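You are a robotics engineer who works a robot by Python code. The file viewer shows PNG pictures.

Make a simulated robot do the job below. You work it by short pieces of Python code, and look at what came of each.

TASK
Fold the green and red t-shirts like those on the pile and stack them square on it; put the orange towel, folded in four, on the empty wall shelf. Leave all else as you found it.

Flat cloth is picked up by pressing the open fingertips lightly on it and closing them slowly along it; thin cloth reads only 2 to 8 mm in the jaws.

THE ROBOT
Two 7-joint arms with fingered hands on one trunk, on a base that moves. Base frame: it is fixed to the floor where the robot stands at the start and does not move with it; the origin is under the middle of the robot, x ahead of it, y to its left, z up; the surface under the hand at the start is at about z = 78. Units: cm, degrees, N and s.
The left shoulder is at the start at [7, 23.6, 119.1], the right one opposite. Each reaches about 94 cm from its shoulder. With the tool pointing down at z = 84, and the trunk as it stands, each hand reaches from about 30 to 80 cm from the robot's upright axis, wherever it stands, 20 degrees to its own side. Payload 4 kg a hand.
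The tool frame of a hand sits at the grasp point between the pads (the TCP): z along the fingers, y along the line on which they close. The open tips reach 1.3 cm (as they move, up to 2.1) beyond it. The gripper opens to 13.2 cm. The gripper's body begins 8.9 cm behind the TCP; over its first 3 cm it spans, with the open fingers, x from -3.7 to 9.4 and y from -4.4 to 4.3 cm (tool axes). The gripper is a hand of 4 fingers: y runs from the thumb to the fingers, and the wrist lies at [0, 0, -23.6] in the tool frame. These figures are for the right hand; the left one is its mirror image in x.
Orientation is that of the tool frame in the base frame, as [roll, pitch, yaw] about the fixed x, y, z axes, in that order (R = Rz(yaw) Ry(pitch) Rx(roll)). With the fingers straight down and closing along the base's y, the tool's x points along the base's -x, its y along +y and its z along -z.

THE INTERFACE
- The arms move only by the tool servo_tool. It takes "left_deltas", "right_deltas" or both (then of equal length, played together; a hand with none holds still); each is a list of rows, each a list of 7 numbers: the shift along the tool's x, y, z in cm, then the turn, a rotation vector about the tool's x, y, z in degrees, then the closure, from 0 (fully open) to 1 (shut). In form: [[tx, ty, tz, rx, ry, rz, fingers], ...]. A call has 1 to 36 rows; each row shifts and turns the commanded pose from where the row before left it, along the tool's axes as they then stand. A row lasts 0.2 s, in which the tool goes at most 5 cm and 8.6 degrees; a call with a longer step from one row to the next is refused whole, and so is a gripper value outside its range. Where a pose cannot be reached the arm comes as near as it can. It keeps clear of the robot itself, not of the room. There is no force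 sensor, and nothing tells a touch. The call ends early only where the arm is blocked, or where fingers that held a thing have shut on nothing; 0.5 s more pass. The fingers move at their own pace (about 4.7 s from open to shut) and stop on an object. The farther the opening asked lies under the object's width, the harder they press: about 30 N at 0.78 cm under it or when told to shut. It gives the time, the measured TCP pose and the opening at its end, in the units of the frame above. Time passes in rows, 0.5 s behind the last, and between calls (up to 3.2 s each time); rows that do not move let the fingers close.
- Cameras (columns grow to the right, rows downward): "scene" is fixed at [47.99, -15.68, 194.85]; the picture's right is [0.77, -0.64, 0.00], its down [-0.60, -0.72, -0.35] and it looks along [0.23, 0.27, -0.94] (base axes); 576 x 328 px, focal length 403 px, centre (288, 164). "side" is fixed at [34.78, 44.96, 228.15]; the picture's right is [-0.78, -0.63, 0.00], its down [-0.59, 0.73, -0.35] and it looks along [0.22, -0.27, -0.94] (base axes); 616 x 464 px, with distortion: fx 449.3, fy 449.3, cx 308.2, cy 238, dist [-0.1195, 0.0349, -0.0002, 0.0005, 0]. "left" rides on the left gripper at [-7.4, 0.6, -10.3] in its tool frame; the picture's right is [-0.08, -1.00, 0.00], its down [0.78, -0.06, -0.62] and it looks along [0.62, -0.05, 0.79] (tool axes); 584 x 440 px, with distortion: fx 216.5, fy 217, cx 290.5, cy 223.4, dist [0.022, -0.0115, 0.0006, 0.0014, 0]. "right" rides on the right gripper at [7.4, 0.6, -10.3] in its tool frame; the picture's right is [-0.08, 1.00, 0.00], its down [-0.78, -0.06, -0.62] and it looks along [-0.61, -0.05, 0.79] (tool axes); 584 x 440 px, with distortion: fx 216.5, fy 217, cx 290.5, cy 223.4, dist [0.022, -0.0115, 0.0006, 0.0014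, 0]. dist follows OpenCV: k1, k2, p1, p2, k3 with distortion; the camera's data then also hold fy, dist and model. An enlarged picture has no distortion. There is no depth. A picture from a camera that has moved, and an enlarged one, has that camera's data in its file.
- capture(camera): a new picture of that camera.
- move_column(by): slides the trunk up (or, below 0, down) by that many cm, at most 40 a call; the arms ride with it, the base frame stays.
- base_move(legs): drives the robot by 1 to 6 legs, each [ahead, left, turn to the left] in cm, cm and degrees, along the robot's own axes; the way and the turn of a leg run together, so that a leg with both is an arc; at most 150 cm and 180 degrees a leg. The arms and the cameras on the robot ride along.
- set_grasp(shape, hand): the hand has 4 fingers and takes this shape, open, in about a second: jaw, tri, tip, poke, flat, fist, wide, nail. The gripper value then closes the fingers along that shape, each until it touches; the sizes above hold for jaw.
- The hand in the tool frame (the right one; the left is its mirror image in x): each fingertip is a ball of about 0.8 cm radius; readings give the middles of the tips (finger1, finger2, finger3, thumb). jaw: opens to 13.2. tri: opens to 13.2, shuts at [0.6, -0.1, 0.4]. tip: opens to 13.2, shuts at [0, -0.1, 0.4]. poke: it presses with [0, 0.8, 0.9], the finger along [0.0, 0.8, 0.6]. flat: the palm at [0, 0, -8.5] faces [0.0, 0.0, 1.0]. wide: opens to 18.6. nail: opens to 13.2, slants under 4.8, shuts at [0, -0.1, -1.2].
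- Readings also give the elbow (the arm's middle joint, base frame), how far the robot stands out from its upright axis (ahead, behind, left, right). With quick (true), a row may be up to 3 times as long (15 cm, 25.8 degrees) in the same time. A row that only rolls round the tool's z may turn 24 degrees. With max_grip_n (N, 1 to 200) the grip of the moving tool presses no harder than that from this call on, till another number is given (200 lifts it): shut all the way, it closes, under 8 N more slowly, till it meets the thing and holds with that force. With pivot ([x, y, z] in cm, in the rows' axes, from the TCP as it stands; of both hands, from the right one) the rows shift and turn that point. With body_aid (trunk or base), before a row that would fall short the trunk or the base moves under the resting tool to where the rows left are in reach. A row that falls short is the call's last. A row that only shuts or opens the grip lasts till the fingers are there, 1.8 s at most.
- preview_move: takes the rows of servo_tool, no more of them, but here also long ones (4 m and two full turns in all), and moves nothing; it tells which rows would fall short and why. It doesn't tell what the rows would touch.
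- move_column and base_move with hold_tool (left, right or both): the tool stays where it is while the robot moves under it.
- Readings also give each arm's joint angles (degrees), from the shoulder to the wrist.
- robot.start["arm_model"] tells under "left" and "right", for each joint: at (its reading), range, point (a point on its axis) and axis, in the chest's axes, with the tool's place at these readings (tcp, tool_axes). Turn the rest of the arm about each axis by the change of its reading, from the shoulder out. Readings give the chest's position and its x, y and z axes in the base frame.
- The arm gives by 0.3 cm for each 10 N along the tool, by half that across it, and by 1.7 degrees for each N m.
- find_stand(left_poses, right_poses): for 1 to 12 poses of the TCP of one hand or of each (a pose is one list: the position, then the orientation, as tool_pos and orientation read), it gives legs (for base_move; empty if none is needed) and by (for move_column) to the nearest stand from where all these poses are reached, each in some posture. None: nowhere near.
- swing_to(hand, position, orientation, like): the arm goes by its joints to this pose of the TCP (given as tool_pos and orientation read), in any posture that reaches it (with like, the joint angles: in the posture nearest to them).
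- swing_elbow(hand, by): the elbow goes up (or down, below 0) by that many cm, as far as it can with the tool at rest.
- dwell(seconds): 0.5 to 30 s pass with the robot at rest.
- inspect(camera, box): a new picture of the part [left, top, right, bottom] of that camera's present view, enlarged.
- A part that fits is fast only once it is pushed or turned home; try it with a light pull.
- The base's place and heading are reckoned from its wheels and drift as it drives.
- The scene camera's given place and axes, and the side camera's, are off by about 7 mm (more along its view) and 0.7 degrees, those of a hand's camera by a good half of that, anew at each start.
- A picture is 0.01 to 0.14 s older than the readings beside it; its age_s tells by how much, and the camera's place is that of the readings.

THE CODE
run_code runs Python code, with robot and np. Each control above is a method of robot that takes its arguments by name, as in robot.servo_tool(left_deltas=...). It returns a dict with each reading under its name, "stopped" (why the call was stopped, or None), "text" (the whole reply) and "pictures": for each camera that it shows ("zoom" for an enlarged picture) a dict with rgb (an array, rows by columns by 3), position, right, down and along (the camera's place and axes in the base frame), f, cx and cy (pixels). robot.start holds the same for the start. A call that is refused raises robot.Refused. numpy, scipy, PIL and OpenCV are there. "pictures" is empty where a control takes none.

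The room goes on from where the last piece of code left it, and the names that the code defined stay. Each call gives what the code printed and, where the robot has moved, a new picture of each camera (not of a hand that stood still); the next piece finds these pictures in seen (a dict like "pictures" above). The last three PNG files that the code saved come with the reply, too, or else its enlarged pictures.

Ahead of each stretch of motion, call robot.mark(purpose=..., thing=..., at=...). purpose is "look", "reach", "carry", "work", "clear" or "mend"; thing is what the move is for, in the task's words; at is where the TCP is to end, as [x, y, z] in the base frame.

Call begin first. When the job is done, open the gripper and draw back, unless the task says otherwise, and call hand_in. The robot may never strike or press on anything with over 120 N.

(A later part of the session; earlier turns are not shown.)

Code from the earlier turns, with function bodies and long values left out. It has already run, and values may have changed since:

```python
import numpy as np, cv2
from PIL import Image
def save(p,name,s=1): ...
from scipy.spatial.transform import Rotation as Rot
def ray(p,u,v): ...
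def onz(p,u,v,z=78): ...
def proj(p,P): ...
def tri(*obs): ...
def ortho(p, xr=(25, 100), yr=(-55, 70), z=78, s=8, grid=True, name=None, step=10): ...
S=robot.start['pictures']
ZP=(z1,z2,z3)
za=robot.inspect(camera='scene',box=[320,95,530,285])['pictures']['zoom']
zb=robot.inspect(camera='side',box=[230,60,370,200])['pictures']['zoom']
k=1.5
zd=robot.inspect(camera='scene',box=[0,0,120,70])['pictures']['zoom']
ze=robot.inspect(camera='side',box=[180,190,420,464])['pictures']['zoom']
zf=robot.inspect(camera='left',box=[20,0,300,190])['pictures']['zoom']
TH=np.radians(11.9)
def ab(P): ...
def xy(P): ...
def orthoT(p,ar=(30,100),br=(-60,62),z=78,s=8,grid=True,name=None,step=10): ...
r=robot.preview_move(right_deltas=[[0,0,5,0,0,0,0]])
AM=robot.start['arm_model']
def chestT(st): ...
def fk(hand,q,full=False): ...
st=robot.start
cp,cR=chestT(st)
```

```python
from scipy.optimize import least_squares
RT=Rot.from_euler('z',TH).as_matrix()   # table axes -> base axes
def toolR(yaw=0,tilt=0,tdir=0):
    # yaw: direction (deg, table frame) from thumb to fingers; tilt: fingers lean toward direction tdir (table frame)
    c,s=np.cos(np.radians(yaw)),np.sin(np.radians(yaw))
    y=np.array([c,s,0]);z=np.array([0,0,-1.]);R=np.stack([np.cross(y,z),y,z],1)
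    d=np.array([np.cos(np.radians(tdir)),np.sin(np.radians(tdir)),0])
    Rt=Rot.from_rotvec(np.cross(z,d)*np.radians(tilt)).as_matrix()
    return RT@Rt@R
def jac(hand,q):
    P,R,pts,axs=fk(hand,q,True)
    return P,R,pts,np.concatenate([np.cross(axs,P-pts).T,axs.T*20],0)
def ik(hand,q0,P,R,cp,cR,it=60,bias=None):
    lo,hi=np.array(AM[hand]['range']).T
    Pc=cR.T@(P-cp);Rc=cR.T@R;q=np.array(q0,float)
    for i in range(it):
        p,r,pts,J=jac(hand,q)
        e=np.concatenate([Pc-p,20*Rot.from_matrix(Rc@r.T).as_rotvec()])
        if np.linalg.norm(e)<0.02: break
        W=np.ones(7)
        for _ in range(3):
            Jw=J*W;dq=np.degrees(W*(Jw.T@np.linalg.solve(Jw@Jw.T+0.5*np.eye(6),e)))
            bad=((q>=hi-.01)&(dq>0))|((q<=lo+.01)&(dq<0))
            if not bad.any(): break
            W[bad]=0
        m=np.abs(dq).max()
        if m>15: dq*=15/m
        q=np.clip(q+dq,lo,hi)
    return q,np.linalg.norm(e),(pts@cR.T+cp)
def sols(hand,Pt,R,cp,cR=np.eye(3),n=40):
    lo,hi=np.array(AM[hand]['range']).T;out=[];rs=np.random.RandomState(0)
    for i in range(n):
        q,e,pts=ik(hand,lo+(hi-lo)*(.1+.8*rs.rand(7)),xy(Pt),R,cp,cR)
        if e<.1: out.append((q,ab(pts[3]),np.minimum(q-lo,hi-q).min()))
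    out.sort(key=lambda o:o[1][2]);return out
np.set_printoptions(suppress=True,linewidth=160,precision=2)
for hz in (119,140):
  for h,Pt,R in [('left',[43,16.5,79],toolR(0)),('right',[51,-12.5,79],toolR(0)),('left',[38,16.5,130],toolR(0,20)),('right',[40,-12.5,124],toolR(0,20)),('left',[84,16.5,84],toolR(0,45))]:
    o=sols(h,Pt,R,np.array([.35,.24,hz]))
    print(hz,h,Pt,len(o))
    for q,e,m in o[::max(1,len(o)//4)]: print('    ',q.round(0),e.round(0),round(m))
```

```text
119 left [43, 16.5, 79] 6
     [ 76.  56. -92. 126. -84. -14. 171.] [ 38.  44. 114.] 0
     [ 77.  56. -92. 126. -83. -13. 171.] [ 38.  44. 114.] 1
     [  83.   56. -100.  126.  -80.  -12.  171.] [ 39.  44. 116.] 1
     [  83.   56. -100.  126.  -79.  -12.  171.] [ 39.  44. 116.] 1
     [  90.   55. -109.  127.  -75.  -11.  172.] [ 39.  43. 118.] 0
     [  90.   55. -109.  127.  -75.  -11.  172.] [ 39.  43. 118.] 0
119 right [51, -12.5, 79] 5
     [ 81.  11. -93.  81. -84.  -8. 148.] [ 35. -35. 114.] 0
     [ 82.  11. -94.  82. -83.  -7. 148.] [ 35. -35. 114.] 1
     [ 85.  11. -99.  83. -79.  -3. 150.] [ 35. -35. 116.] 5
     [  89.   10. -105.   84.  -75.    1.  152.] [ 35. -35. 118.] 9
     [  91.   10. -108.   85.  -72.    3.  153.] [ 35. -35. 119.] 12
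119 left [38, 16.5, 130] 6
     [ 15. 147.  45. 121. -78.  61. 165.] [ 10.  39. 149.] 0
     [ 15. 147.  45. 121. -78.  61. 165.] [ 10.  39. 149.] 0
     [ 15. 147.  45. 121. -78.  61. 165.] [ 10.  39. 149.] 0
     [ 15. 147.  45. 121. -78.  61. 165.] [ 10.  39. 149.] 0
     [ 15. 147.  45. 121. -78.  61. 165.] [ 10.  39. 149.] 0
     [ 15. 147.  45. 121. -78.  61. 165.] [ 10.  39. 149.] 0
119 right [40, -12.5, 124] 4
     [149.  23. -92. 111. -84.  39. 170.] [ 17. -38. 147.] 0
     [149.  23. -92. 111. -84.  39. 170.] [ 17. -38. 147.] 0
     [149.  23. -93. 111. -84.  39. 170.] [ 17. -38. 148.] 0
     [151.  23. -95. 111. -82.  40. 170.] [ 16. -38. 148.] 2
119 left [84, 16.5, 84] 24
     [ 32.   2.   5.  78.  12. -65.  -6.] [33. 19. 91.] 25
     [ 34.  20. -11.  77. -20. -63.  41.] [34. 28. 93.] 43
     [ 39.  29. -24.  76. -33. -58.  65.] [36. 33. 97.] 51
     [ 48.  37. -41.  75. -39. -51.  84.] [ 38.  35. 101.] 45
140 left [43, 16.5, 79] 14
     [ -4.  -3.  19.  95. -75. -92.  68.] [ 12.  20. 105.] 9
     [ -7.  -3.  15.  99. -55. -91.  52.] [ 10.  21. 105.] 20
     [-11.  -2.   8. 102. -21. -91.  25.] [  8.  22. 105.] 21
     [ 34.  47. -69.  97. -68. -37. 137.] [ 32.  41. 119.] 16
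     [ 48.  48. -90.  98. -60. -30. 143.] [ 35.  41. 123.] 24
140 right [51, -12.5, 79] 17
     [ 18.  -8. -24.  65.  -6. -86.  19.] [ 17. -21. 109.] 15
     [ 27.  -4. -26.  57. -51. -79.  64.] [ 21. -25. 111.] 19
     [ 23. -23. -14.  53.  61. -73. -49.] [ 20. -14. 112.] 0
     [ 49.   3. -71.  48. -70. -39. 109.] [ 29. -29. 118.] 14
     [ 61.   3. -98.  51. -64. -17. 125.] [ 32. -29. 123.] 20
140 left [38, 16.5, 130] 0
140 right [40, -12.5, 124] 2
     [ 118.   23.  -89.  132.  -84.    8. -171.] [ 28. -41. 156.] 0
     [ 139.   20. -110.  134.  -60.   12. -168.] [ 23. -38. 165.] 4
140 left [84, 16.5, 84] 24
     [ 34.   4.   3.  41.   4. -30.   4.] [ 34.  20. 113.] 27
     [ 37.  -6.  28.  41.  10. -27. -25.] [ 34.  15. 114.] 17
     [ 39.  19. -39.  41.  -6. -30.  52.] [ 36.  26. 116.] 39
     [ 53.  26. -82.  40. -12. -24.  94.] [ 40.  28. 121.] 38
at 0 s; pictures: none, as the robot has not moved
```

```python
from scipy.spatial.transform import Slerp
from scipy.interpolate import PchipInterpolator
st=dict(robot.start)
HS=('left','right')
def pose(h,s=None):
    s=s or st
    return ab(np.array(s[h+'_tool_pos'],float)),Rot.from_euler('xyz',s[h+'_orientation'],degrees=True).as_matrix()
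CMD={h:pose(h) for h in HS}; GRIP={'left':0.,'right':0.}
LOG=[]
def upd(r,quiet=False):
    global st
    for k,v in r.items():
        if k not in('pictures',): st[k]=v
    LOG.append({k:v for k,v in st.items() if k not in('pictures','arm_model','text')})
    if r.get('stopped'): print('STOPPED:',r['stopped'])
    if not quiet: show()
    return r
def show():
    for h in HS:
        P,R=pose(h);Rt=RT.T@R
        print(h,'P',P.round(2),'cmd',CMD[h][0].round(2),'z',Rt[:,2].round(2),'y',Rt[:,1].round(2),'w',st[h+'_grip_width'],'q',np.round(st[h+'_joint angles']),'el',ab(st[h+'_elbow']).round(0))
    print('t',st['time'],'chest',st['chest position'],'base',st['robot x, y, heading'],'out',st['stands out'])
def resync(hs=HS):
    for h in hs: CMD[h]=pose(h)
def plan(wps,v=4.,w=7.5,start=None,ease=True,nmin=1):
    # wps: {hand:[(P,R or None,g or None),...]} equal lengths; smooth path through them
    hs=list(wps);n=len(wps[hs[0]]);K={}
    for h in hs:
        P0,R0=(start or CMD)[h][:2];g0=(start[h][2] if start else GRIP[h])
        Ps=[np.array(P0,float)];Rs=[R0];gs=[g0]
        for wp in wps[h]:
            wp=list(wp)+[None]*(3-len(wp))
            Ps.append(Ps[-1] if wp[0] is None else np.array(wp[0],float));Rs.append(Rs[-1] if wp[1] is None else wp[1]);gs.append(gs[-1] if wp[2] is None else wp[2])
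        K[h]=(np.array(Ps),Rot.from_matrix(np.array(Rs)),np.array(gs))
    d=np.zeros(n)+1e-3
    for h in hs:
        Ps,Rs,gs=K[h]
        d=np.maximum(d,np.maximum(np.linalg.norm(np.diff(Ps,axis=0),axis=1)/v,np.degrees((Rs[1:]*Rs[:-1].inv()).magnitude())/w))
    T=np.concatenate([[0],np.cumsum(d)])
    N=max(nmin,int(np.ceil(T[-1]))+(1 if ease else 0))
    while True:
        sp=np.ones(N)
        if ease and N>=4: sp[0]=.5;sp[-1]=.5
        t=np.clip(np.concatenate([[0],np.cumsum(sp)])/sp.sum()*T[-1],0,T[-1])
        out={};ok=True
        for h in hs:
            Ps,Rs,gs=K[h]
            P=PchipInterpolator(T,Ps)(t) if n>1 else Ps[0]+np.outer(t/T[-1],Ps[1]-Ps[0])
            R=Slerp(T,Rs)(t).as_matrix();g=np.interp(t,T,gs)
            out[h]=(P,R,g)
            rw=rows(P,R,g)
            if np.linalg.norm(rw[:,:3],axis=1).max()>4.95 or np.linalg.norm(rw[:,3:6],axis=1).max()>8.5: ok=False
        if ok: return out
        N+=1
def rows(P,R,g):
    return np.array([np.concatenate([R[i].T@xy(P[i+1]-P[i]),np.degrees(Rot.from_matrix(R[i].T@R[i+1]).as_rotvec()),[np.clip(g[i+1],0,1)]]) for i in range(len(P)-1)])
def cat(*pl):
    return {h:tuple(np.concatenate([pl[0][h][k]]+[p[h][k][1:] for p in pl[1:]]) for k in range(3)) for h in pl[0]}
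def endof(pl): return {h:(pl[h][0][-1],pl[h][1][-1],pl[h][2][-1]) for h in pl}
def prev(pl):
    N=len(next(iter(pl.values()))[0])-1
    idx=np.unique(np.round(np.linspace(0,N,min(N,36)+1)).astype(int))
    t=robot.preview_move(**{h+'_deltas':rows(P[idx],R[idx],g[idx]).tolist() for h,(P,R,g) in pl.items()})['text']
    print(N,'rows:',' | '.join(l for l in t.split('\n') if 'fingertips at' not in l))
    return 'every row is in reach' in t
def sim(pl,q0=None,cp=None,every=4):
    c,cR=chestT(st);c=c if cp is None else cp;res={}
    for h,(P,R,g) in pl.items():
        q=np.array((q0 or {}).get(h,st[h+'_joint angles']),float)
        for i in range(1,len(P)):
            q,e,pts=ik(h,q,xy(P[i]),R[i],c,cR)
            if every and (i%every==0 or i==len(P)-1): print(h,i,P[i].round(0),'q',q.round(0),'el',ab(pts[3]).round(0),'wr',ab(pts[4]).round(0),'err %.1f'%e)
        res[h]=q
    return res
def run(pl,quiet=False,**kw):
    N=len(next(iter(pl.values()))[0])-1;i=0
    nc=int(np.ceil(N/36));ch=int(np.ceil(N/nc))
    while i<N:
        j=min(N,i+ch)
        r=robot.servo_tool(**{h+'_deltas':rows(P[i:j+1],R[i:j+1],g[i:j+1]).tolist() for h,(P,R,g) in pl.items()},**kw)
        for h,(P,R,g) in pl.items(): CMD[h]=(P[j],R[j]);GRIP[h]=float(g[j])
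        upd(r,True)
        if r['stopped']:
            print(r['text'][:600]);resync(list(pl));break
        i=j
    if not quiet: show()
    return r
def mark(p,t,at): robot.mark(purpose=p,thing=t,at=[float(x) for x in xy(np.array(at,float))])
pl=plan({'left':[([43,16.5,88],toolR(180),.68)],'right':[([51,-12,88],toolR(180),.68)]})
prev(pl);q1=sim(pl)
p2=plan({'left':[([43,16.5,79],),([38,16.5,103],)],'right':[([51,-12,79],),([42,-12,97],)]},start=endof(pl))
prev(cat(pl,p2));sim(p2,q1)
print(pose('left'),pose('right'))
```

```text
15 rows: every row is in reach
left 4 [43. 32. 94.] q [  -9.  118.    4.  134.  -67.   16. -104.] el [ 24.  50. 135.] wr [ 41.  31. 125.] err 0.0
left 8 [43. 26. 91.] q [-26. 124.  18. 136. -60.  12. -63.] el [ 29.  47. 136.] wr [ 41.  25. 123.] err 0.0
left 12 [43. 20. 89.] q [-39. 132.  28. 136. -54.   9. -23.] el [ 34.  42. 136.] wr [ 42.  20. 121.] err 0.0
left 15 [43. 16. 88.] q [-46. 138.  33. 134. -52.   8.   1.] el [ 37.  39. 136.] wr [ 42.  17. 119.] err 0.0
right 4 [ 52. -10.  95.] q [ 119.    3. -119.   90.  -63.   29.   61.] el [ 33. -30. 135.] wr [ 48.  -8. 125.] err 0.0
right 8 [ 52. -11.  92.] q [ 120.    3. -125.   92.  -56.   29.   35.] el [ 33. -30. 135.] wr [ 48. -10. 123.] err 0.0
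right 12 [ 51. -11.  90.] q [ 121.    1. -131.   94.  -48.   28.    8.] el [ 33. -29. 135.] wr [ 48. -11. 120.] err 0.0
right 15 [ 51. -12.  88.] q [ 121.    0. -135.   95.  -44.   27.   -8.] el [ 33. -29. 135.] wr [ 47. -11. 119.] err 0.0
31 rows: every row is in reach
left 4 [43. 16. 79.] q [-60. 141.  31. 129. -45.  -4.  -2.] el [ 41.  36. 131.] wr [ 44.  17. 111.] err 0.0
left 8 [42. 16. 81.] q [-58. 141.  31. 131. -46.  -3.  -1.] el [ 41.  37. 132.] wr [ 43.  17. 112.] err 0.0
left 12 [40. 16. 88.] q [-44. 138.  33. 139. -52.   6.   4.] el [ 36.  39. 137.] wr [ 40.  17. 120.] err 0.0
left 16 [ 38.  16. 103.] q [-18. 134.  41. 143. -61.  34.   7.] el [ 27.  43. 142.] wr [ 34.  17. 133.] err 0.0
right 4 [ 51. -12.  79.] q [ 111.   -3. -139.   91.  -40.   20.   -9.] el [ 35. -28. 129.] wr [ 48. -12. 110.] err 0.0
right 8 [ 50. -12.  80.] q [ 112.   -2. -138.   94.  -40.   20.   -8.] el [ 35. -28. 130.] wr [ 47. -12. 111.] err 0.0
right 12 [ 46. -12.  85.] q [ 120.    2. -134.  104.  -43.   20.   -4.] el [ 33. -30. 135.] wr [ 44. -12. 116.] err 0.0
right 16 [ 42. -12.  97.] q [ 135.   10. -126.  116.  -47.   30.    1.] el [ 26. -33. 142.] wr [ 38. -12. 127.] err 0.0
(array([42.66, 36.73, 95.49]), array([[-1.  , -0.01, -0.  ],
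       [-0.01,  1.  ,  0.  ],
       [ 0.  ,  0.  , -1.  ]])) (array([52.09, -8.82, 96.85]), array([[-1.  ,  0.01, -0.  ],
       [ 0.01,  1.  , -0.01],
       [ 0.  , -0.01, -1.  ]]))
at 0 s; pictures: scene, side
```

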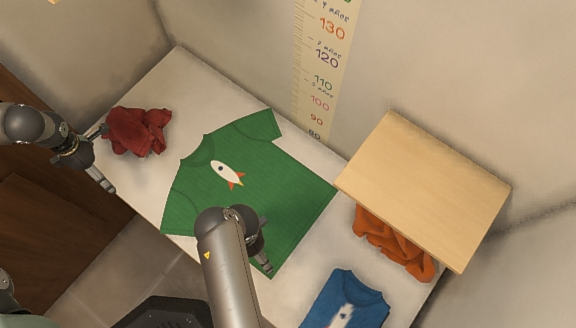

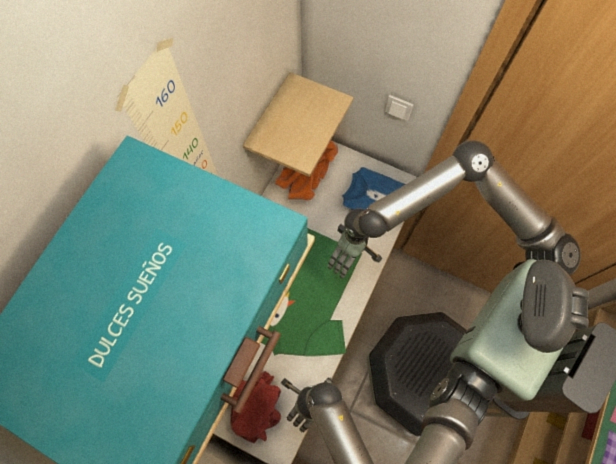

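```python
cpb=xy(np.array([-4,-5,0.]))+np.array([.35,.24,119])
o=sols('left',[43,16.5,90],toolR(180),cpb,n=60)
for q,e,m in o: print(q.round(0),e.round(0),round(m))
qa=np.array(st['left_joint angles']);
cand=[x for x in o if x[0][1]<80];qb=max(cand,key=lambda x:x[2])[0];print('pick',qb)
for t in np.linspace(0,1,9):
    P,R,pts,_=fk('left',qa+(qb-qa)*t,True);print(ab(P+cpb).round(0),ab(pts[3]+cpb).round(0),ab(pts[4]+cpb).round(0))
s0={'left':(np.array([43,16.5,90.]),toolR(180),.68),'right':(np.array([51,-12,90.]),toolR(180),.68)}
qr=ik('right',[121,0,-135,95,-44,27,-8],xy(s0['right'][0]),toolR(180),cpb,np.eye(3))[0]
p2=plan({'left':[([43,16.5,79],),([36,16.5,103],)],'right':[([51,-12,79],),([38,-12,95],)]},start=s0)
q2=sim(p2,{'left':qb,'right':qr},cpb,every=8)
e=endof(p2);e={h:(e[h][0]+[0,0,27],)+e[h][1:] for h in e}
p3=plan({'left':[([44,16.5,95],),([60,16.5,85],),([84,16.5,84],toolR(180,45))],'right':[([42,-12,88],),([52,-12,84],),([76,-12,83],toolR(180,30))]},start=e)
sim(p3,q2,cpb+[0,0,27],every=5)
```

```text
[ 109.   63. -108.  126.  -84.    6.  -16.] [ 31.  42. 124.] 0
[ 109.   63. -109.  126.  -84.    6.  -16.] [ 31.  42. 124.] 0
[ 109.   63. -109.  126.  -83.    6.  -16.] [ 31.  42. 124.] 1
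[ 110.   63. -110.  126.  -83.    6.  -16.] [ 31.  42. 124.] 1
[ 110.   63. -110.  126.  -83.    6.  -16.] [ 31.  42. 125.] 1
[ 111.   63. -111.  126.  -82.    6.  -16.] [ 31.  42. 125.] 2
[ 111.   63. -111.  126.  -82.    6.  -16.] [ 31.  42. 125.] 2
[-66. 118.  65. 126. -81.   7. -16.] [ 31.  42. 126.] 0
[-66. 118.  65. 126. -81.   7. -16.] [ 31.  42. 126.] 0
[-66. 118.  65. 126. -81.   7. -16.] [ 31.  42. 126.] 0
[-66. 118.  65. 126. -81.   7. -16.] [ 31.  42. 126.] 0
[-66. 118.  65. 126. -81.   7. -16.] [ 31.  42. 126.] 0
[-66. 118.  65. 126. -81.   7. -16.] [ 31.  42. 126.] 0
[ 115.   62. -116.  126.  -80.    7.  -16.] [ 31.  42. 126.] 4
[ 117.   62. -118.  126.  -79.    7.  -16.] [ 31.  42. 126.] 5
[ 132.   56. -138.  127.  -67.   10.  -14.] [ 30.  40. 132.] 9
[-43. 129.  33. 128. -60.  12. -13.] [ 30.  39. 134.] 16
[-42. 130.  31. 128. -58.  12. -13.] [ 30.  38. 135.] 16
[-41. 130.  30. 128. -57.  12. -12.] [ 30.  38. 135.] 16
[-40. 131.  29. 128. -57.  13. -12.] [ 30.  38. 136.] 16
[-39. 132.  27. 128. -55.  13. -12.] [ 30.  37. 136.] 15
[-39. 133.  26. 128. -53.  13. -12.] [ 30.  37. 137.] 14
[-36. 138.  20. 129. -47.  14. -10.] [ 30.  35. 139.] 9
[-35. 139.  18. 129. -45.  15. -10.] [ 30.  34. 140.] 8
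[135. -23. 144. 129.  42.  15.  10.] [ 30.  -0. 141.] 0
[135. -23. 144. 129.  42.  15.  10.] [ 30.  -0. 141.] 0
[135. -23. 144. 129.  42.  15.  10.] [ 30.  -0. 141.] 0
[136. -23. 144. 129.  41.  15.   9.] [ 29.   0. 141.] 0
[136. -23. 144. 129.  41.  15.   9.] [ 29.   0. 141.] 0
[136. -22. 144. 129.  41.  15.   9.] [ 29.   0. 141.] 1
[136. -22. 144. 129.  41.  15.   9.] [ 29.   0. 141.] 1
[136. -22. 144. 129.  41.  15.   9.] [ 29.   0. 141.] 1
[136. -22. 145. 129.  40.  15.   9.] [ 29.   0. 141.] 1
[136. -22. 145. 129.  40.  15.   9.] [ 29.   0. 141.] 1
[136. -22. 145. 129.  40.  15.   9.] [ 29.   0. 141.] 1
[136. -22. 145. 129.  40.  15.   9.] [ 29.   0. 141.] 1
[137. -20. 147. 129.  37.  16.   9.] [ 29.   1. 142.] 0
[137. -20. 147. 129.  37.  16.   9.] [ 29.   1. 142.] 0
[137. -20. 147. 129.  37.  16.   9.] [ 29.   1. 142.] 0
pick [ 131.5    55.82 -138.42  127.37  -67.13   10.36  -14.08]
[38. 32. 96.] [ 15.  46. 136.] [ 36.  30. 127.]
[38. 31. 93.] [ 13.  49. 130.] [ 35.  33. 124.]
[37. 27. 90.] [ 13.  51. 125.] [ 36.  34. 121.]
[38. 21. 89.] [ 15.  51. 121.] [ 37.  32. 118.]
[38. 16. 88.] [ 19.  49. 118.] [ 39.  29. 116.]
[38. 12. 87.] [ 24.  48. 118.] [ 40.  25. 116.]
[39. 11. 87.] [ 28.  45. 121.] [ 41.  20. 117.]
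[40. 12. 88.] [ 30.  42. 125.] [ 42.  17. 119.]
[43. 16. 90.] [ 30.  40. 132.] [ 42.  16. 121.]
left 8 [42. 16. 80.] q [ 118.   53. -142.  124.  -57.   -2.  -16.] el [ 34.  38. 127.] wr [ 43.  17. 112.] err 0.0
left 16 [ 36.  16. 103.] q [ 154.   60. -130.  140.  -81.   32.   -7.] el [ 24.  43. 135.] wr [ 32.  16. 133.] err 0.0
right 8 [ 50. -12.  80.] q [ 109.  -10. -138.   80.  -42.   26.   -8.] el [ 32. -28. 128.] wr [ 46. -12. 110.] err 0.0
right 16 [ 38. -12.  95.] q [ 131.    3. -122.  112.  -48.   28.    6.] el [ 25. -34. 141.] wr [ 34. -12. 126.] err 0.0
left 5 [ 38.  16. 112.] q [ 126.   58. -142.  135.  -63.   -1.   -9.] el [ 31.  41. 156.] wr [ 38.  17. 143.] err 0.0
left 10 [43. 16. 96.] q [ 100.   47. -143.  111.  -44.   -8.  -21.] el [ 37.  35. 148.] wr [ 44.  17. 128.] err 0.0
left 15 [57. 16. 86.] q [  81.   29. -141.   65.  -35.   12.  -32.] el [ 41.  25. 139.] wr [ 56.  16. 117.] err 0.0
left 20 [75. 16. 84.] q [  67.   19. -140.   33.  -17.    4.  -34.] el [ 39.  20. 131.] wr [ 59.  16. 112.] err 0.0
left 23 [84. 16. 84.] q [  56.   11. -147.    9.   -3.    2.  -23.] el [ 38.  18. 128.] wr [ 59.  16. 109.] err 4.9
right 5 [ 39. -12. 102.] q [ 107.   -6. -136.  101.  -40.    9.    2.] el [ 32. -30. 154.] wr [ 38. -12. 133.] err 0.0
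right 10 [ 42. -12.  89.] q [  88.  -13. -146.   78.  -35.    8.   -6.] el [ 33. -27. 142.] wr [ 41. -12. 120.] err 0.0
right 15 [ 50. -12.  84.] q [  72.  -19. -147.   41.  -40.   22.  -23.] el [ 30. -23. 134.] wr [ 47. -11. 115.] err 0.0
right 20 [ 65. -12.  83.] q [  65.  -19. -147.   22.  -31.   14.  -28.] el [ 26. -20. 127.] wr [ 50. -13. 114.] err 4.6
right 23 [ 76. -12.  83.] q [  66.  -17. -147.   22.  -21.    5.  -26.] el [ 26. -21. 127.] wr [ 50. -16. 114.] err 9.9
at 0 s; pictures: none, as the robot has not moved
```

```python
cpb=xy(np.array([-12,-6,0.]))+np.array([.35,.24,140]);cRb=RT
def sim(pl,q0=None,cp=None,cR=None,every=4):
    c,R0=chestT(st);c=c if cp is None else cp;cR=R0 if cR is None else cR;res={}
    for h,(P,R,g) in pl.items():
        q=np.array((q0 or {}).get(h,st[h+'_joint angles']),float)
        for i in range(1,len(P)):
            q,e,pts=ik(h,q,xy(P[i]),R[i],c,cR)
            if every and (i%every==0 or i==len(P)-1): print(h,i,P[i].round(0),'q',q.round(0),'el',ab(pts[3]).round(0),'wr',ab(pts[4]).round(0),'err %.1f'%e)
        res[h]=q
    return res
s0={'left':(np.array([43,16.5,92.]),toolR(0,15),.68),'right':(np.array([51,-12,92.]),toolR(0,15),.68)}
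Q={}
for h in HS:
    q,e,pts=ik(h,[20,8,0,70,0,-70,0],xy(s0[h][0]),s0[h][1],cpb,cRb);Q[h]=q;print(h,q,e,ab(pts[3]))
    qa=np.array(st[h+'_joint angles'])
    for t in np.linspace(0,1,9):
        P,R,pts,_=fk(h,qa+(q-qa)*t,True);print('  ',ab(cRb@P+cpb).round(0),ab(cRb@pts[3]+cpb).round(0),ab(cRb@pts[4]+cpb).round(0))
p2=plan({'left':[([43,16.5,79],toolR(0)),([40,16.5,100],toolR(0,45)),([37,16.5,126],toolR(0,90))],'right':[([51,-12,79],toolR(0)),([42,-12,93],toolR(0,45)),([37,-12,118],toolR(0,90))]},start=s0)
q2=sim(p2,Q,cpb,cRb,every=3)
```

```text
left [  6.19   0.07  -1.48 103.    -0.6  -94.36   2.1 ] 0.00033156044888706196 [  2.01  17.52 105.92]
   [ 22.  39. 117.] [ -4.  48. 157.] [ 20.  36. 148.]
   [ 32.  35. 114.] [ -3.  51. 148.] [ 22.  38. 144.]
   [ 41.  31. 114.] [ -2.  52. 140.] [ 23.  39. 139.]
   [ 48.  30. 115.] [ -1.  51. 131.] [ 25.  39. 134.]
   [ 52.  31. 114.] [  0.  47. 123.] [ 26.  37. 128.]
   [ 54.  32. 111.] [  1.  42. 116.] [ 27.  34. 123.]
   [ 52.  31. 105.] [  2.  35. 110.] [ 28.  30. 118.]
   [49. 26. 98.] [  2.  26. 107.] [ 29.  24. 115.]
   [43. 17. 92.] [  2.  18. 106.] [ 29.  17. 112.]
right [ 24.48  -4.53 -24.49  78.46  12.01 -89.14  12.85] 0.00023552355567977735 [ 12.05 -25.51 109.83]
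   [ 41.  -4. 118.] [ 26. -29. 156.] [ 37.  -4. 149.]
   [ 40.   9. 116.] [ 29. -28. 150.] [ 36.  -1. 145.]
   [ 40.  20. 119.] [ 30. -27. 143.] [ 36.   0. 143.]
   [ 43.  26. 125.] [ 30. -27. 137.] [ 36.   0. 141.]
   [ 50.  26. 129.] [ 28. -26. 130.] [ 37.  -1. 138.]
   [ 57.  20. 128.] [ 26. -26. 124.] [ 39.  -3. 133.]
   [ 62.   9. 120.] [ 22. -26. 119.] [ 40.  -6. 128.]
   [ 61.  -2. 106.] [ 18. -26. 114.] [ 39.  -9. 121.]
   [ 51. -12.  92.] [ 12. -26. 110.] [ 37. -14. 113.]
left 3 [43. 16. 81.] q [ 11.  -0.  -1.  80.  -1. -86.   2.] el [  5.  17. 107.] wr [ 33.  17. 104.] err 0.0
left 6 [43. 16. 81.] q [  6.   0.  -2.  87.  -0. -81.   2.] el [  2.  18. 106.] wr [ 30.  17. 104.] err 0.0
left 9 [41. 16. 92.] q [ -8.   2.  -3. 114.   1. -75.   3.] el [ -7.  19. 105.] wr [ 21.  17. 110.] err 0.0
left 12 [ 40.  16. 103.] q [-17.   9.  -7. 132.   8. -64.   3.] el [-12.  22. 106.] wr [ 14.  17. 115.] err 0.0
left 15 [ 38.  16. 113.] q [-23.  10. -10. 144.  16. -50.  -3.] el [-16.  23. 107.] wr [  9.  16. 118.] err 0.0
left 18 [ 37.  16. 124.] q [ 22.  55. -80. 144.  84. -28.   1.] el [  4.  44. 119.] wr [  8.  16. 118.] err 2.9
left 19 [ 37.  16. 126.] q [ 22.  54. -79. 144.  84. -25.   1.] el [  4.  44. 119.] wr [  9.  16. 118.] err 3.3
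right 3 [ 51. -12.  81.] q [ 32. -10. -16.  48.   8. -77.  11.] el [ 16. -22. 113.] wr [ 41. -13. 106.] err 0.0
right 6 [ 50. -12.  81.] q [ 24.  -8. -21.  60.  11. -74.  11.] el [ 12. -24. 110.] wr [ 37. -13. 104.] err 0.0
right 9 [ 45. -12.  87.] q [ 10.   7. -41.  93.  27. -70.  15.] el [  3. -32. 106.] wr [ 25. -14. 106.] err 0.0
right 12 [ 41. -12.  96.] q [ 19.  22. -74. 109.  67. -64.   9.] el [  7. -40. 109.] wr [ 16. -13. 107.] err 0.0
right 15 [ 39. -12. 105.] q [ 13.  19. -75. 120.  84. -41. -12.] el [  3. -38. 107.] wr [  9. -11. 111.] err 0.0
right 18 [ 37. -12. 116.] q [ 10.  18. -76. 129.  84. -21. -22.] el [  2. -38. 107.] wr [  6. -11. 115.] err 0.0
right 19 [ 37. -12. 118.] q [ 10.  18. -76. 131.  84. -19. -23.] el [  2. -37. 107.] wr [  6. -11. 116.] err 0.0
at 0 s; pictures: none, as the robot has not moved
```

```python
def best(h,Pt,R,cp,cR,q0s=([100,20,-115,90,-60,15,-10],[70,10,-100,50,-55,0,-20],[135,30,-115,110,-70,30,0])):
    lo,hi=np.array(AM[h]['range']).T;out=[];rs=np.random.RandomState(1)
    for q0 in q0s:
        for k in range(5):
            q,e,pts=ik(h,np.clip(np.array(q0)+rs.randn(7)*15*(k>0),lo,hi),xy(Pt),R,cp,cR)
            if e<.1 and q[1]<90 and q[2]<0: out.append((np.minimum(q-lo,hi-q).min(),q,ab(pts[3])))
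    if not out: return None
    return max(out,key=lambda o:o[0])
for ba,zs in [(-4,138),(-8,138),(-8,144)]:
    cpb=xy(np.array([ba,-5,0.]))+np.array([.35,.24,zs]);print(ba,zs)
    for h,Pt,R in [('left',[43,16.5,79],toolR(180)),('right',[51,-12,79],toolR(180)),('left',[37,16.5,126],toolR(180,20)),('right',[37,-12,118],toolR(180,20)),('left',[80,16.5,86],toolR(180,55)),('right',[74,-12,84],toolR(180,45))]:
        o=best(h,Pt,R,cpb,RT);print('  ',h,Pt,None if o is None else (round(o[0]),o[1].round(0),o[2].round(0)))
z=robot.inspect(camera='side',box=[420,120,616,280])['pictures']['zoom'];save(z,'a.png',1.3)
print(np.linalg.norm(proj(z,np.array(st['right_elbow']))-proj(z,np.array(st['right_elbow'])+5*z['right'])),proj(z,np.array(st['right_elbow']))*1.3)
```

```text
-4 138
   left [43, 16.5, 79] (31, array([  72.,   34., -116.,   88.,  -53.,  -13.,  -38.]), array([ 31.,  36., 127.]))
   right [51, -12, 79] (28, array([  73.,    6., -119.,   59.,  -55.,   -0.,  -33.]), array([ 36., -30., 126.]))
   left [37, 16.5, 126] (1, array([ 139.,   53., -104.,  143.,  -82.,   18.,   -0.]), array([ 19.,  44., 155.]))
   right [37, -12, 118] (7, array([ 124.,   21., -102.,  137.,  -76.,    4.,   25.]), array([ 31., -38., 156.]))
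   left [80, 16.5, 86] (31, array([  64.,   14., -116.,   34.,   -2.,  -18.,  -64.]), array([ 33.,  24., 122.]))
   right [74, -12, 84] (26, array([  67.,    3., -118.,   41.,  -21.,  -26.,  -51.]), array([ 35., -28., 123.]))
-8 138
   left [43, 16.5, 79] (31, array([  73.,   30., -116.,   79.,  -53.,   -8.,  -41.]), array([ 29.,  34., 128.]))
   right [51, -12, 79] (24, array([  70.,    1., -116.,   42.,  -58.,    4.,  -43.]), array([ 31., -26., 125.]))
   left [37, 16.5, 126] (8, array([ 145.,   48., -117.,  136.,  -74.,   16.,   -6.]), array([ 15.,  42., 158.]))
   right [37, -12, 118] (14, array([ 127.,   21., -109.,  130.,  -70.,    4.,   17.]), array([ 26., -39., 157.]))
   left [80, 16.5, 86] None
   right [74, -12, 84] None
-8 144
   left [43, 16.5, 79] (31, array([  65.,   26., -116.,   67.,  -48.,   -7.,  -46.]), array([ 28.,  31., 129.]))
   right [51, -12, 79] (11, array([  61.,  -12., -136.,   16.,  -48.,   24.,  -40.]), array([ 27., -19., 126.]))
   left [37, 16.5, 126] (6, array([ 130.,   51., -111.,  138.,  -77.,    5.,   -4.]), array([ 18.,  43., 159.]))
   right [37, -12, 118] (14, array([ 120.,   19., -114.,  130.,  -68.,   -5.,   18.]), array([ 29., -37., 160.]))
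   left [80, 16.5, 86] None
   right [74, -12, 84] None
57.34870790432754 [215.47 159.94]
at 0 s; pictures: a.png
```

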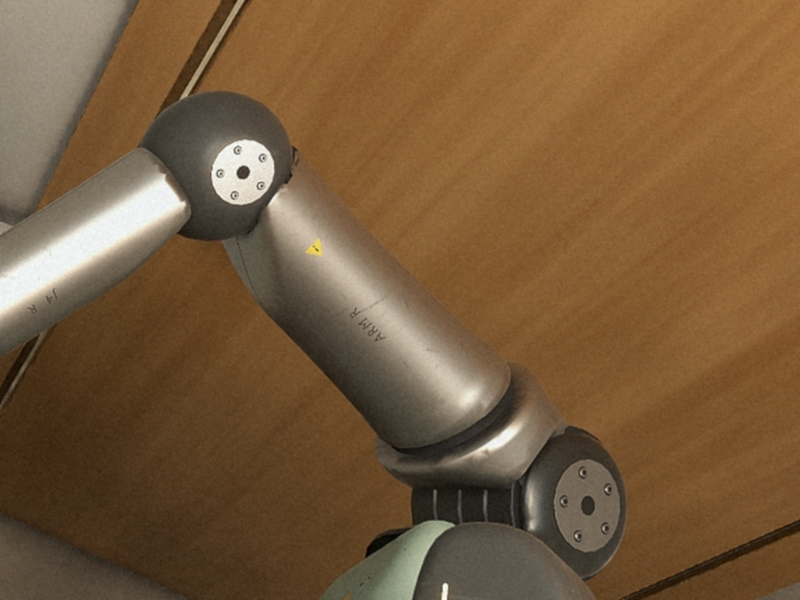

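```python
mark('reach','green t-shirt',[43,16.5,92])
upd(robot.base_move(legs=[[-4.5,-4.5,11.9]]))
upd(robot.move_column(by=19));resync()
```

```text
left P [29.09 40.61 95.56] cmd [42.66 36.73 95.49] z [-0.  0. -1.] y [-0.01  1.    0.  ] w 13.18 q [   6.  119.  -11.  131.  -68.   19. -140.] el [  3.  50. 136.]
right P [47.67 -2.05 96.94] cmd [52.09 -8.82 96.85] z [-0.   -0.01 -1.  ] y [ 0.01  1.   -0.01] w 13.18 q [ 119.    3. -114.   88.  -69.   29.   84.] el [ 33. -27. 135.]
t 1.6 chest [-3.91, -4.79, 119.06] base [-3.94, -5.04, 11.9] out [57.0, 29.0, 63.0, 30.0]
left P [ 29.22  40.72 114.44] cmd [42.66 36.73 95.49] z [-0.01  0.   -1.  ] y [-0.01  1.    0.  ] w 13.18 q [   6.  119.  -11.  131.  -68.   19. -140.] el [  3.  50. 154.]
right P [ 47.76  -1.95 115.81] cmd [52.09 -8.82 96.85] z [-0.   -0.01 -1.  ] y [ 0.01  1.   -0.01] w 13.18 q [ 119.    3. -114.   88.  -69.   30.   84.] el [ 33. -27. 154.]
t 4.5 chest [-3.74, -4.64, 137.99] base [-3.94, -5.04, 11.9] out [57.0, 29.0, 63.0, 30.0]
at 4 s; pictures: scene, right, left, side
```

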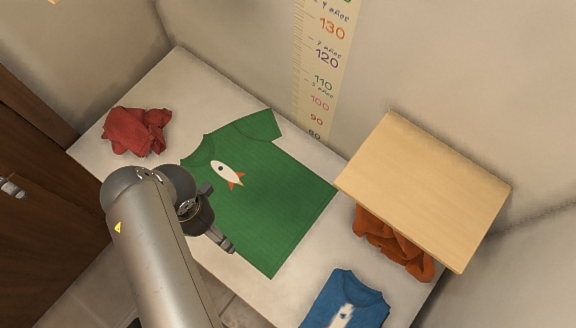

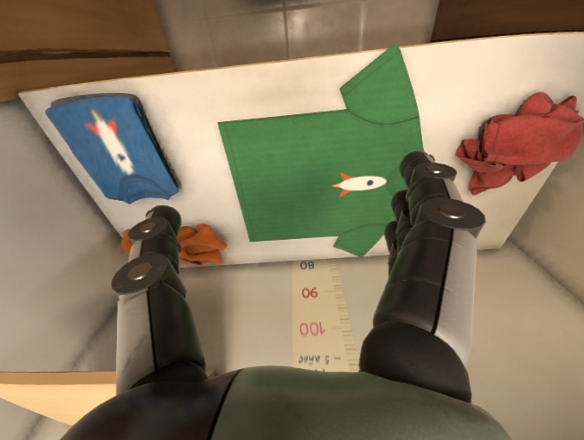

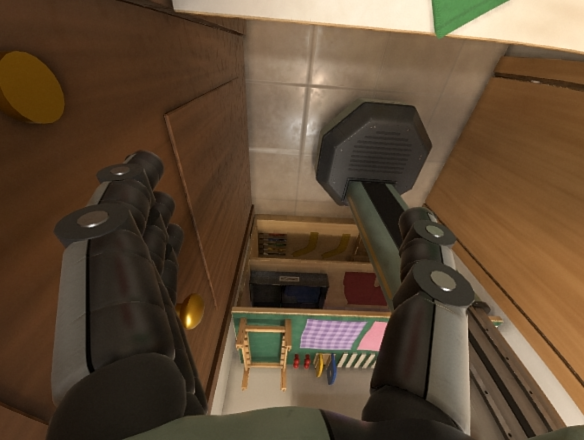

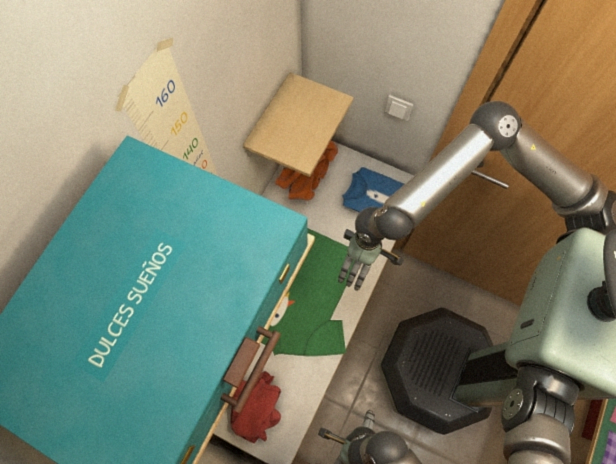

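```python
S1=dict(seen)
def onb(p,u,v,b):
    o,d=ray(p,u,v);o=ab(o);d=ab(d);return o+d*(b-o[1])/d[1]
print('knob1',onb(S1['left'],30,88,57),'knob2',onb(S1['left'],191,311,57))
print('lever',onb(S1['side'],507,186,-49),onb(S1['side'],475,172,-49))
orthoT(S1['right'],name='a.png');orthoT(S1['scene'],name='b.png')
R1a=robot.inspect(camera='right',box=[10,60,250,280])['pictures']['zoom']
R1b=robot.inspect(camera='right',box=[200,30,460,280])['pictures']['zoom']
R1c=robot.inspect(camera='right',box=[440,70,584,210])['pictures']['zoom']
C1a=robot.inspect(camera='scene',box=[50,30,300,200])['pictures']['zoom']
C1b=robot.inspect(camera='scene',box=[230,160,470,328])['pictures']['zoom']
C1c=robot.inspect(camera='scene',box=[92,95,182,165])['pictures']['zoom']
D1a=robot.inspect(camera='side',box=[230,60,430,260])['pictures']['zoom']
D1b=robot.inspect(camera='side',box=[200,230,400,464])['pictures']['zoom']
save(R1c,'c.png',1.6)
```

```text
knob1 [ 33.67  57.   109.46] knob2 [ -3.51  57.   102.68]
lever [ 15.7  -49.   102.82] [ 26.7  -49.   102.71]
at 4 s; pictures: a.png, b.png, c.png
```

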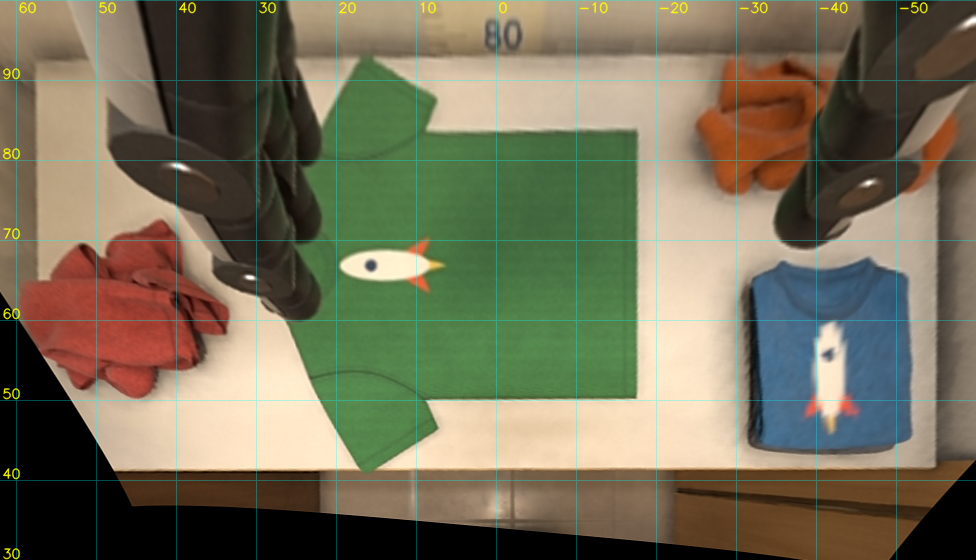

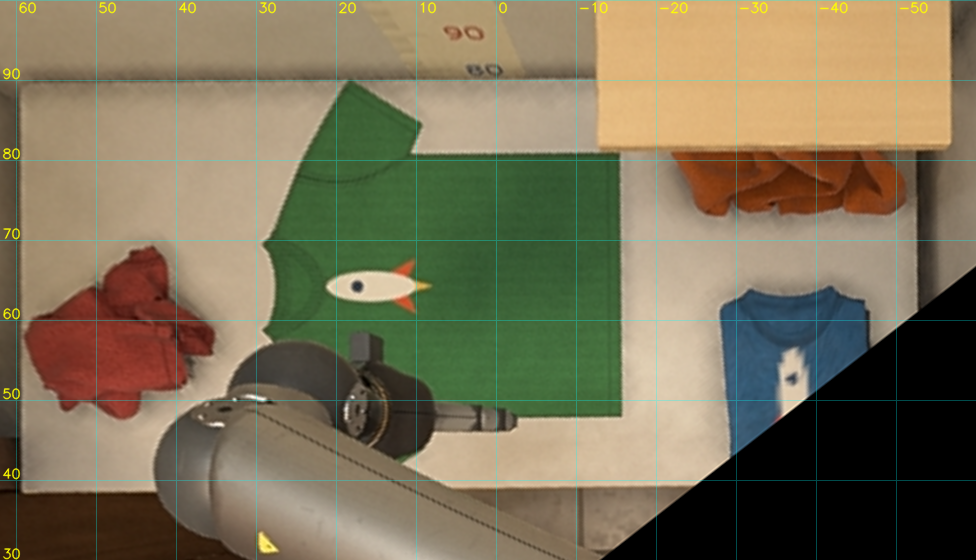

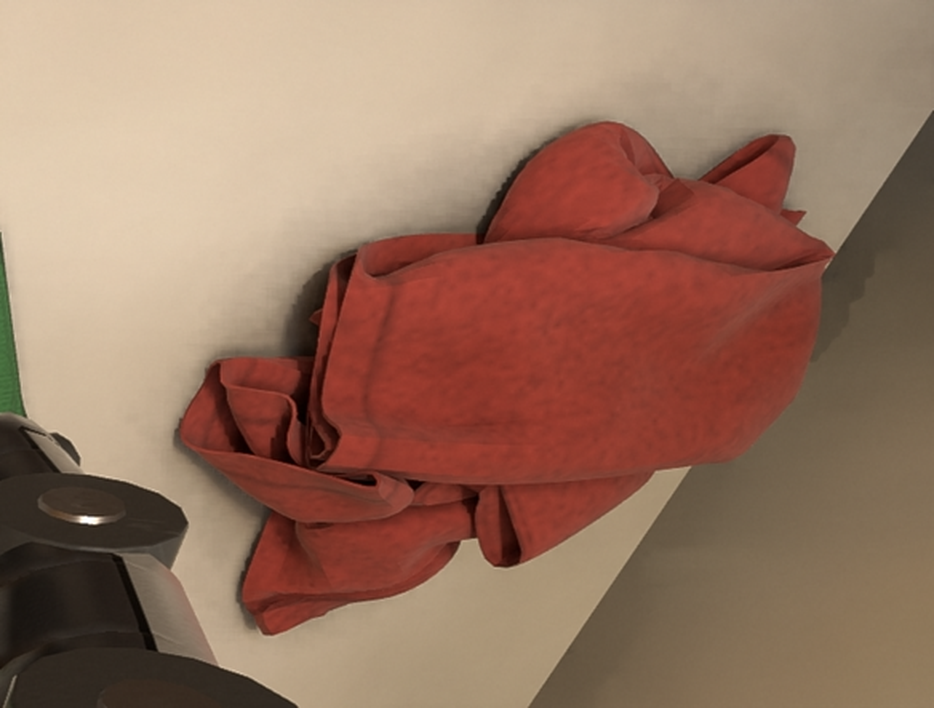

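```python
def eul(R): return Rot.from_matrix(R).as_euler('xyz',degrees=True).tolist()
cp,cR=chestT(st)
PL=np.array([44,15.5,91.]);o=best('left',PL,toolR(180),cp,cR);print(o)
qa=np.array(st['left_joint angles'])
for t in np.linspace(0,1,7):
    P,R,pts,_=fk('left',qa+(o[1]-qa)*t,True);print('  ',ab(cR@P+cp).round(0),ab(cR@pts[3]+cp).round(0))
pl=plan({'right':[([52.5,-13,91],toolR(180),.66)]})
if prev(pl):
    mark('reach','green t-shirt',[52.5,-13,91]);run(pl)
    mark('reach','green t-shirt',PL)
    r=upd(robot.swing_to(hand='left',position=xy(PL).tolist(),orientation=eul(toolR(180)),like=o[1].tolist()));resync(['left'])
    print(st['right_fingertips'])
```

```text
(np.float64(24.90937468329774), array([  91.47,   33.72, -122.09,  100.2 ,  -58.94,   -4.08,  -24.97]), array([ 32.47,  36.61, 137.11]))
   [ 29.  41. 115.] [  3.  50. 155.]
   [ 30.  39. 108.] [  2.  54. 146.]
   [ 32.  33. 102.] [  5.  54. 138.]
   [35. 24. 97.] [ 11.  53. 132.]
   [37. 17. 94.] [ 19.  49. 130.]
   [39. 13. 91.] [ 27.  43. 132.]
   [44. 16. 91.] [ 32.  37. 137.]
14 rows: every row is in reach
left P [ 29.19  40.69 114.48] cmd [ 29.22  40.72 114.44] z [-0.01  0.   -1.  ] y [-0.01  1.    0.  ] w 13.18 q [   6.  119.  -11.  131.  -68.   19. -140.] el [  3.  50. 155.]
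right P [ 52.46 -13.11  91.22] cmd [ 52.5 -13.   91. ] z [ 0.  0. -1.] y [-1. -0. -0.] w 4.46 q [  93.   11. -127.   77.  -54.   10.  -22.] el [ 37. -32. 138.]
t 8.3 chest [-3.73, -4.72, 138.23] base [-3.94, -5.04, 11.9] out [64.0, 29.0, 63.0, 36.0]
left P [43.99 15.42 91.03] cmd [ 29.22  40.72 114.44] z [-0. -0. -1.] y [-1.  0. -0.] w 13.18 q [  90.   35. -120.  101.  -61.   -6.  -26.] el [ 32.  37. 137.]
right P [ 52.47 -13.14  91.21] cmd [ 52.5 -13.   91. ] z [ 0.  0. -1.] y [-1. -0. -0.] w 4.51 q [  93.   11. -127.   77.  -54.   10.  -21.] el [ 37. -32. 138.]
t 12.7 chest [-3.56, -4.81, 138.07] base [-3.94, -5.04, 11.9] out [64.0, 29.0, 49.0, 36.0]
[[2.28, 3.0, 0.53], [-0.05, 3.04, 0.52], [-2.28, 3.05, 0.52], [0.05, -3.25, 0.32]]
at 13 s; pictures: scene, right, left, side
```

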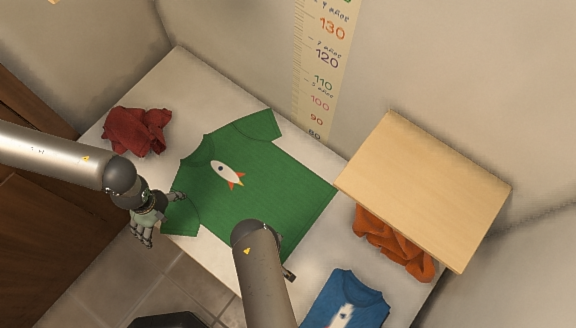

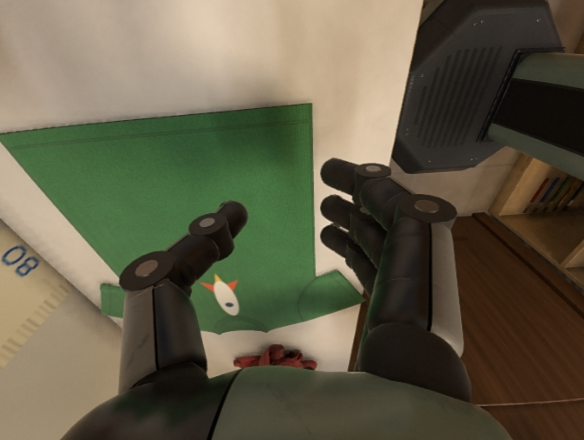

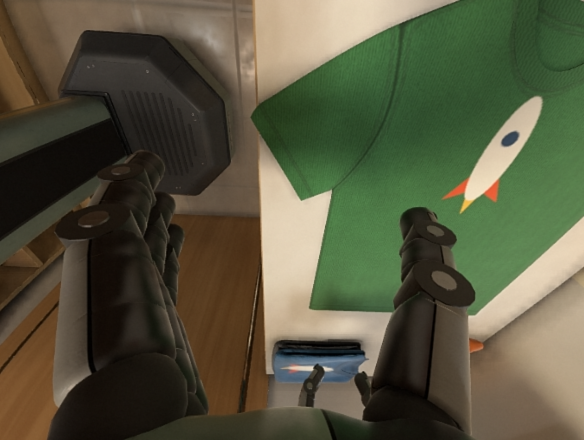

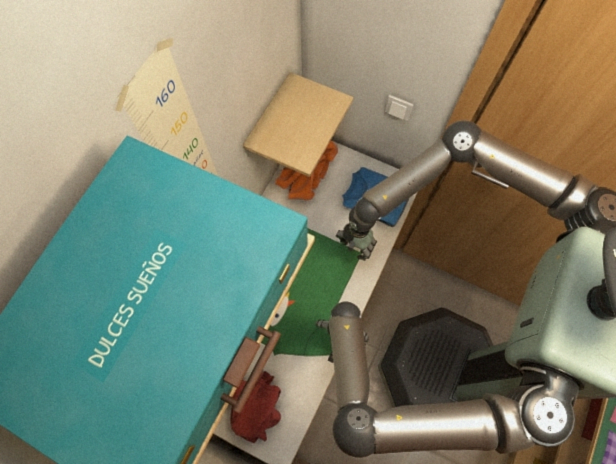

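```python
S2=dict(seen)
views={
 'r0':(S['right'],'right',0,dict(hn=(222,130),hf=(296,285),an=(446,52),sln=(433,15),dot=(485,176),nf=(565,187))),
 'r1':(S1['right'],'right',1,dict(hn=(218,122),hf=(250,241),an=(348,110),sln=(340,90),stn=(397,45),af=(338,236),slf=(333,246),stf=(361,257),dot=(371,182))),
 'r2':(S2['right'],'right',1,dict(hn=(312,103),an=(315,277),sln=(333,270),stn=(364,296),dot=(229,304),slf=(101,284),nn=(267,331))),
 'l0':(S['left'],'left',0,dict(stn=(452,132),sln=(566,60))),
 'l1':(S1['left'],'left',1,dict(stn=(437,37))),
 'l2':(S2['left'],'left',1,dict(stn=(251,113),sln=(302,200),an=(331,191),hn=(309,309),dot=(511,139))),
 'c0':(S['scene'],'scene',0,dict(hn=(272,279),hf=(337,190),af=(274,142),slf=(283,138),stf=(272,109),nf=(205,134),nn=(180,159),stn=(160,232),dot=(222,169))),
 'c2':(S2['scene'],'scene',0,dict(sln=(196,237),an=(199,225))),
 'd1':(S1['side'],'side',0,dict(stn=(342,354),sln=(343,321),an=(331,321),dot=(280,313))),
 'd0':(S['side'],'side',0,dict(nn=(274,355)))}
tiles=[]
for k,(p,cam,ep,obs) in views.items():
    im=p['rgb'].astype(np.float32);lum=im[...,0].copy()
    for n,(u,v) in list(obs.items()):
        if n=='dot':
            w=3 if cam in('scene','side') or k in('r1','r2') else 10
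            pa=lum[v-w:v+w+1,u-w:u+w+1];wt=np.clip((pa.min()+pa.max())/2-pa,0,None)
            yy,xx=np.mgrid[-w:w+1,-w:w+1];wt*=(xx**2+yy**2<=w*w);c=(u+(wt*xx).sum()/wt.sum(),v+(wt*yy).sum()/wt.sum())
        else:
            c=cv2.cornerSubPix(lum,np.array([[[u,v]]],np.float32),(4,4),(-1,-1),(3,30,.01))[0,0]
        obs[n]=(float(c[0]),float(c[1]))
        M=np.array([[5,0,50-5*c[0]],[0,5,50-5*c[1]]]);t=cv2.warpAffine(p['rgb'],M,(100,100),flags=cv2.INTER_CUBIC)
        cv2.circle(t,(50,50),2,(255,0,0),-1);cv2.putText(t,k+n,(1,12),0,.45,(255,255,0),1);tiles.append(t)
while len(tiles)%10: tiles.append(tiles[0]*0)
save(np.vstack([np.hstack(tiles[i:i+10]) for i in range(0,len(tiles),10)]),'a.png')
```

```text
at 13 s; pictures: a.png
```

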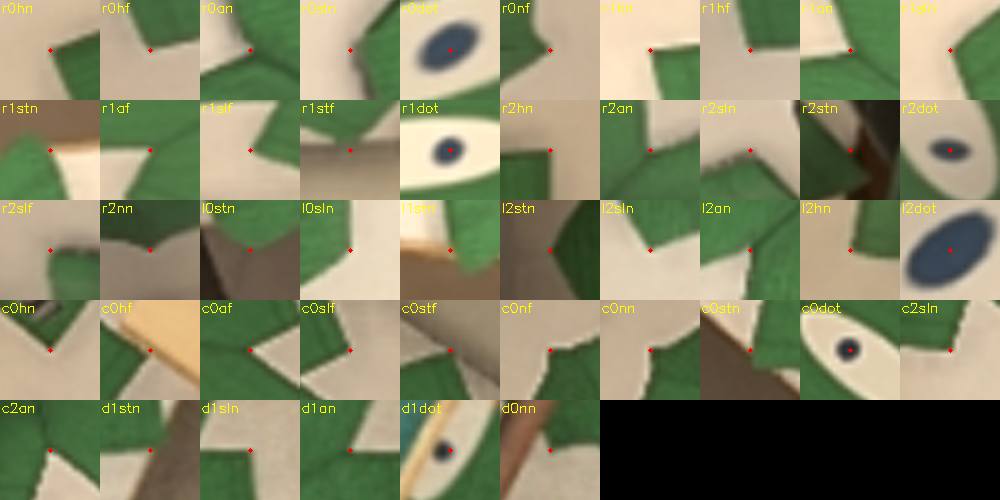

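```python
def adj(k,n,du,dv):
    u,v=views[k][3][n];views[k][3][n]=(u+du/5,v+dv/5)
adj('r1','stn',-22,-17);adj('r2','stn',20,27);adj('l1','stn',22,22);adj('c0','stn',0,17);adj('d1','dot',-8,1);adj('c0','hf',-5,0);adj('d1','stn',15,-3);adj('r1','stf',0,-6)
views['za']=(za,'scene',0,{n:(a[0]/1.5,a[1]/1.5) for n,a in dict(sFL=(235,229),sFR=(567,462),sBR=(699,238),sBL=(383,36)).items()})
views['zb']=(zb,'side',0,{n:(a[0]/1.5,a[1]/1.5) for n,a in dict(sFL=(511,570),sFR=(722,189),sBR=(414,66),sBL=(186,427)).items()})
names=sorted({n for v in views.values() for n in v[3]})
cams=['scene','side','left','right']
def corr(p,x,base=None,dt=None):
    B=np.stack([p['right'],p['down'],p['along']],1);q=dict(p)
    pos=np.array(p['position'])+B@x[:3];B2=B@Rot.from_rotvec(np.radians(x[3:6])).as_matrix()
    if base is not None:
        Rb=Rot.from_euler('z',base[2],degrees=True).as_matrix();pos=Rb@pos+[base[0],base[1],0];B2=Rb@B2
    if dt is not None: pos=pos+dt
    q['position']=pos;q['right'],q['down'],q['along']=B2.T;return q
P0={}
for n in names:
    ob=[(v[0],*v[3][n]) for v in views.values() if n in v[3]]
    P0[n]=tri(*ob)[0] if n[0]=='s' and n[1].isupper() else onz(*ob[0],78)
hv=[k for k in views if views[k][1] in HS]
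def unpack(x):
    C={c:x[6*i:6*i+6] for i,c in enumerate(cams)};base=x[24:27];zt=x[27];zs=x[28]
    D={k:x[29+3*i:32+3*i] for i,k in enumerate(hv)};o=29+3*len(hv)
    P={n:x[o+3*i:o+3*i+3] for i,n in enumerate(names)};return C,base,zt,zs,D,P
def res(x):
    C,base,zt,zs,D,P=unpack(x);r=[]
    for k,(p,cam,ep,obs) in views.items():
        # work in the frame of the present readings: the earlier hand views get the base error
        q=corr(p,C[cam],base if (cam in HS and ep==0) else None,D.get(k))
        for n,uv in obs.items(): r+=list((proj(q,P[n])-uv)/(1.5 if k[0]=='z' else .6))
    for c in cams:
        s=1 if c in('scene','side') else .55
        r+=list(C[c][:3]/(np.array([.5,.5,.9])*s))+list(C[c][3:]/(.5*s))
    r+=list(base/np.array([.3,.3,.3]))
    for k in hv: r+=list(D[k]/.2)
    for n in names: r.append((P[n][2]-(zs if n[1].isupper() else zt))/(.1 if n!='stn' else .3))
    return np.array(r)
x0=np.concatenate([np.zeros(27),[78.3,116.5],np.zeros(3*len(hv))]+[P0[n] for n in names])
sol=least_squares(res,x0,loss='soft_l1');C,base,zt,zs,D,P=unpack(sol.x)
cov=np.linalg.inv(sol.jac.T@sol.jac)
print('cost',sol.cost,len(sol.fun),'zt',zt,'+-',cov[27,27]**.5,'zs',zs,'base',base)
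for c in cams: print(c,C[c])
print(D)
for n in names: print(n,ab(P[n]))
CAL={c:C[c].copy() for c in cams}
def cal(p,cam): return corr(p,CAL[cam])
```

```text
cost 20.54865956304615 168 zt 77.78928830305914 +- 0.4276204199087968 zs 115.87058798422677 base [ 0.06  0.04 -0.04]
scene [ 0.48 -0.12 -1.11  0.48  0.66 -0.1 ]
side [ 0.01 -0.07 -0.99  0.13 -0.24 -0.19]
left [ 0.12 -0.15  0.4  -0.22 -0.13  0.13]
right [ 0.36 -0.08 -0.32  0.44  0.58 -0.05]
{'r0': array([-0.11,  0.03, -0.18]), 'r1': array([-0.15,  0.13,  0.08]), 'r2': array([0.01, 0.25, 0.08]), 'l0': array([ 0.16, -0.01, -0.03]), 'l1': array([ 0.08, -0.1 ,  0.06]), 'l2': array([-0.03, -0.26, -0.13])}
af [83.16 10.04 77.8 ]
an [49.27  9.85 77.76]
dot [66.29 16.99 77.81]
hf [ 83.2  -16.29  77.8 ]
hn [ 49.68 -16.67  77.73]
nf [71.45 28.98 77.79]
nn [60.61 28.71 77.78]
sBL [ 93.08 -17.6  115.87]
sBR [ 93.44 -47.82 115.87]
sFL [ 70.99 -17.79 115.87]
sFR [ 71.42 -48.06 115.88]
slf [86.95  8.59 77.82]
sln [45.8   8.11 77.8 ]
stf [92.58 17.83 77.79]
stn [39.86 17.3  77.79]
at 13 s; pictures: none, as the robot has not moved
```

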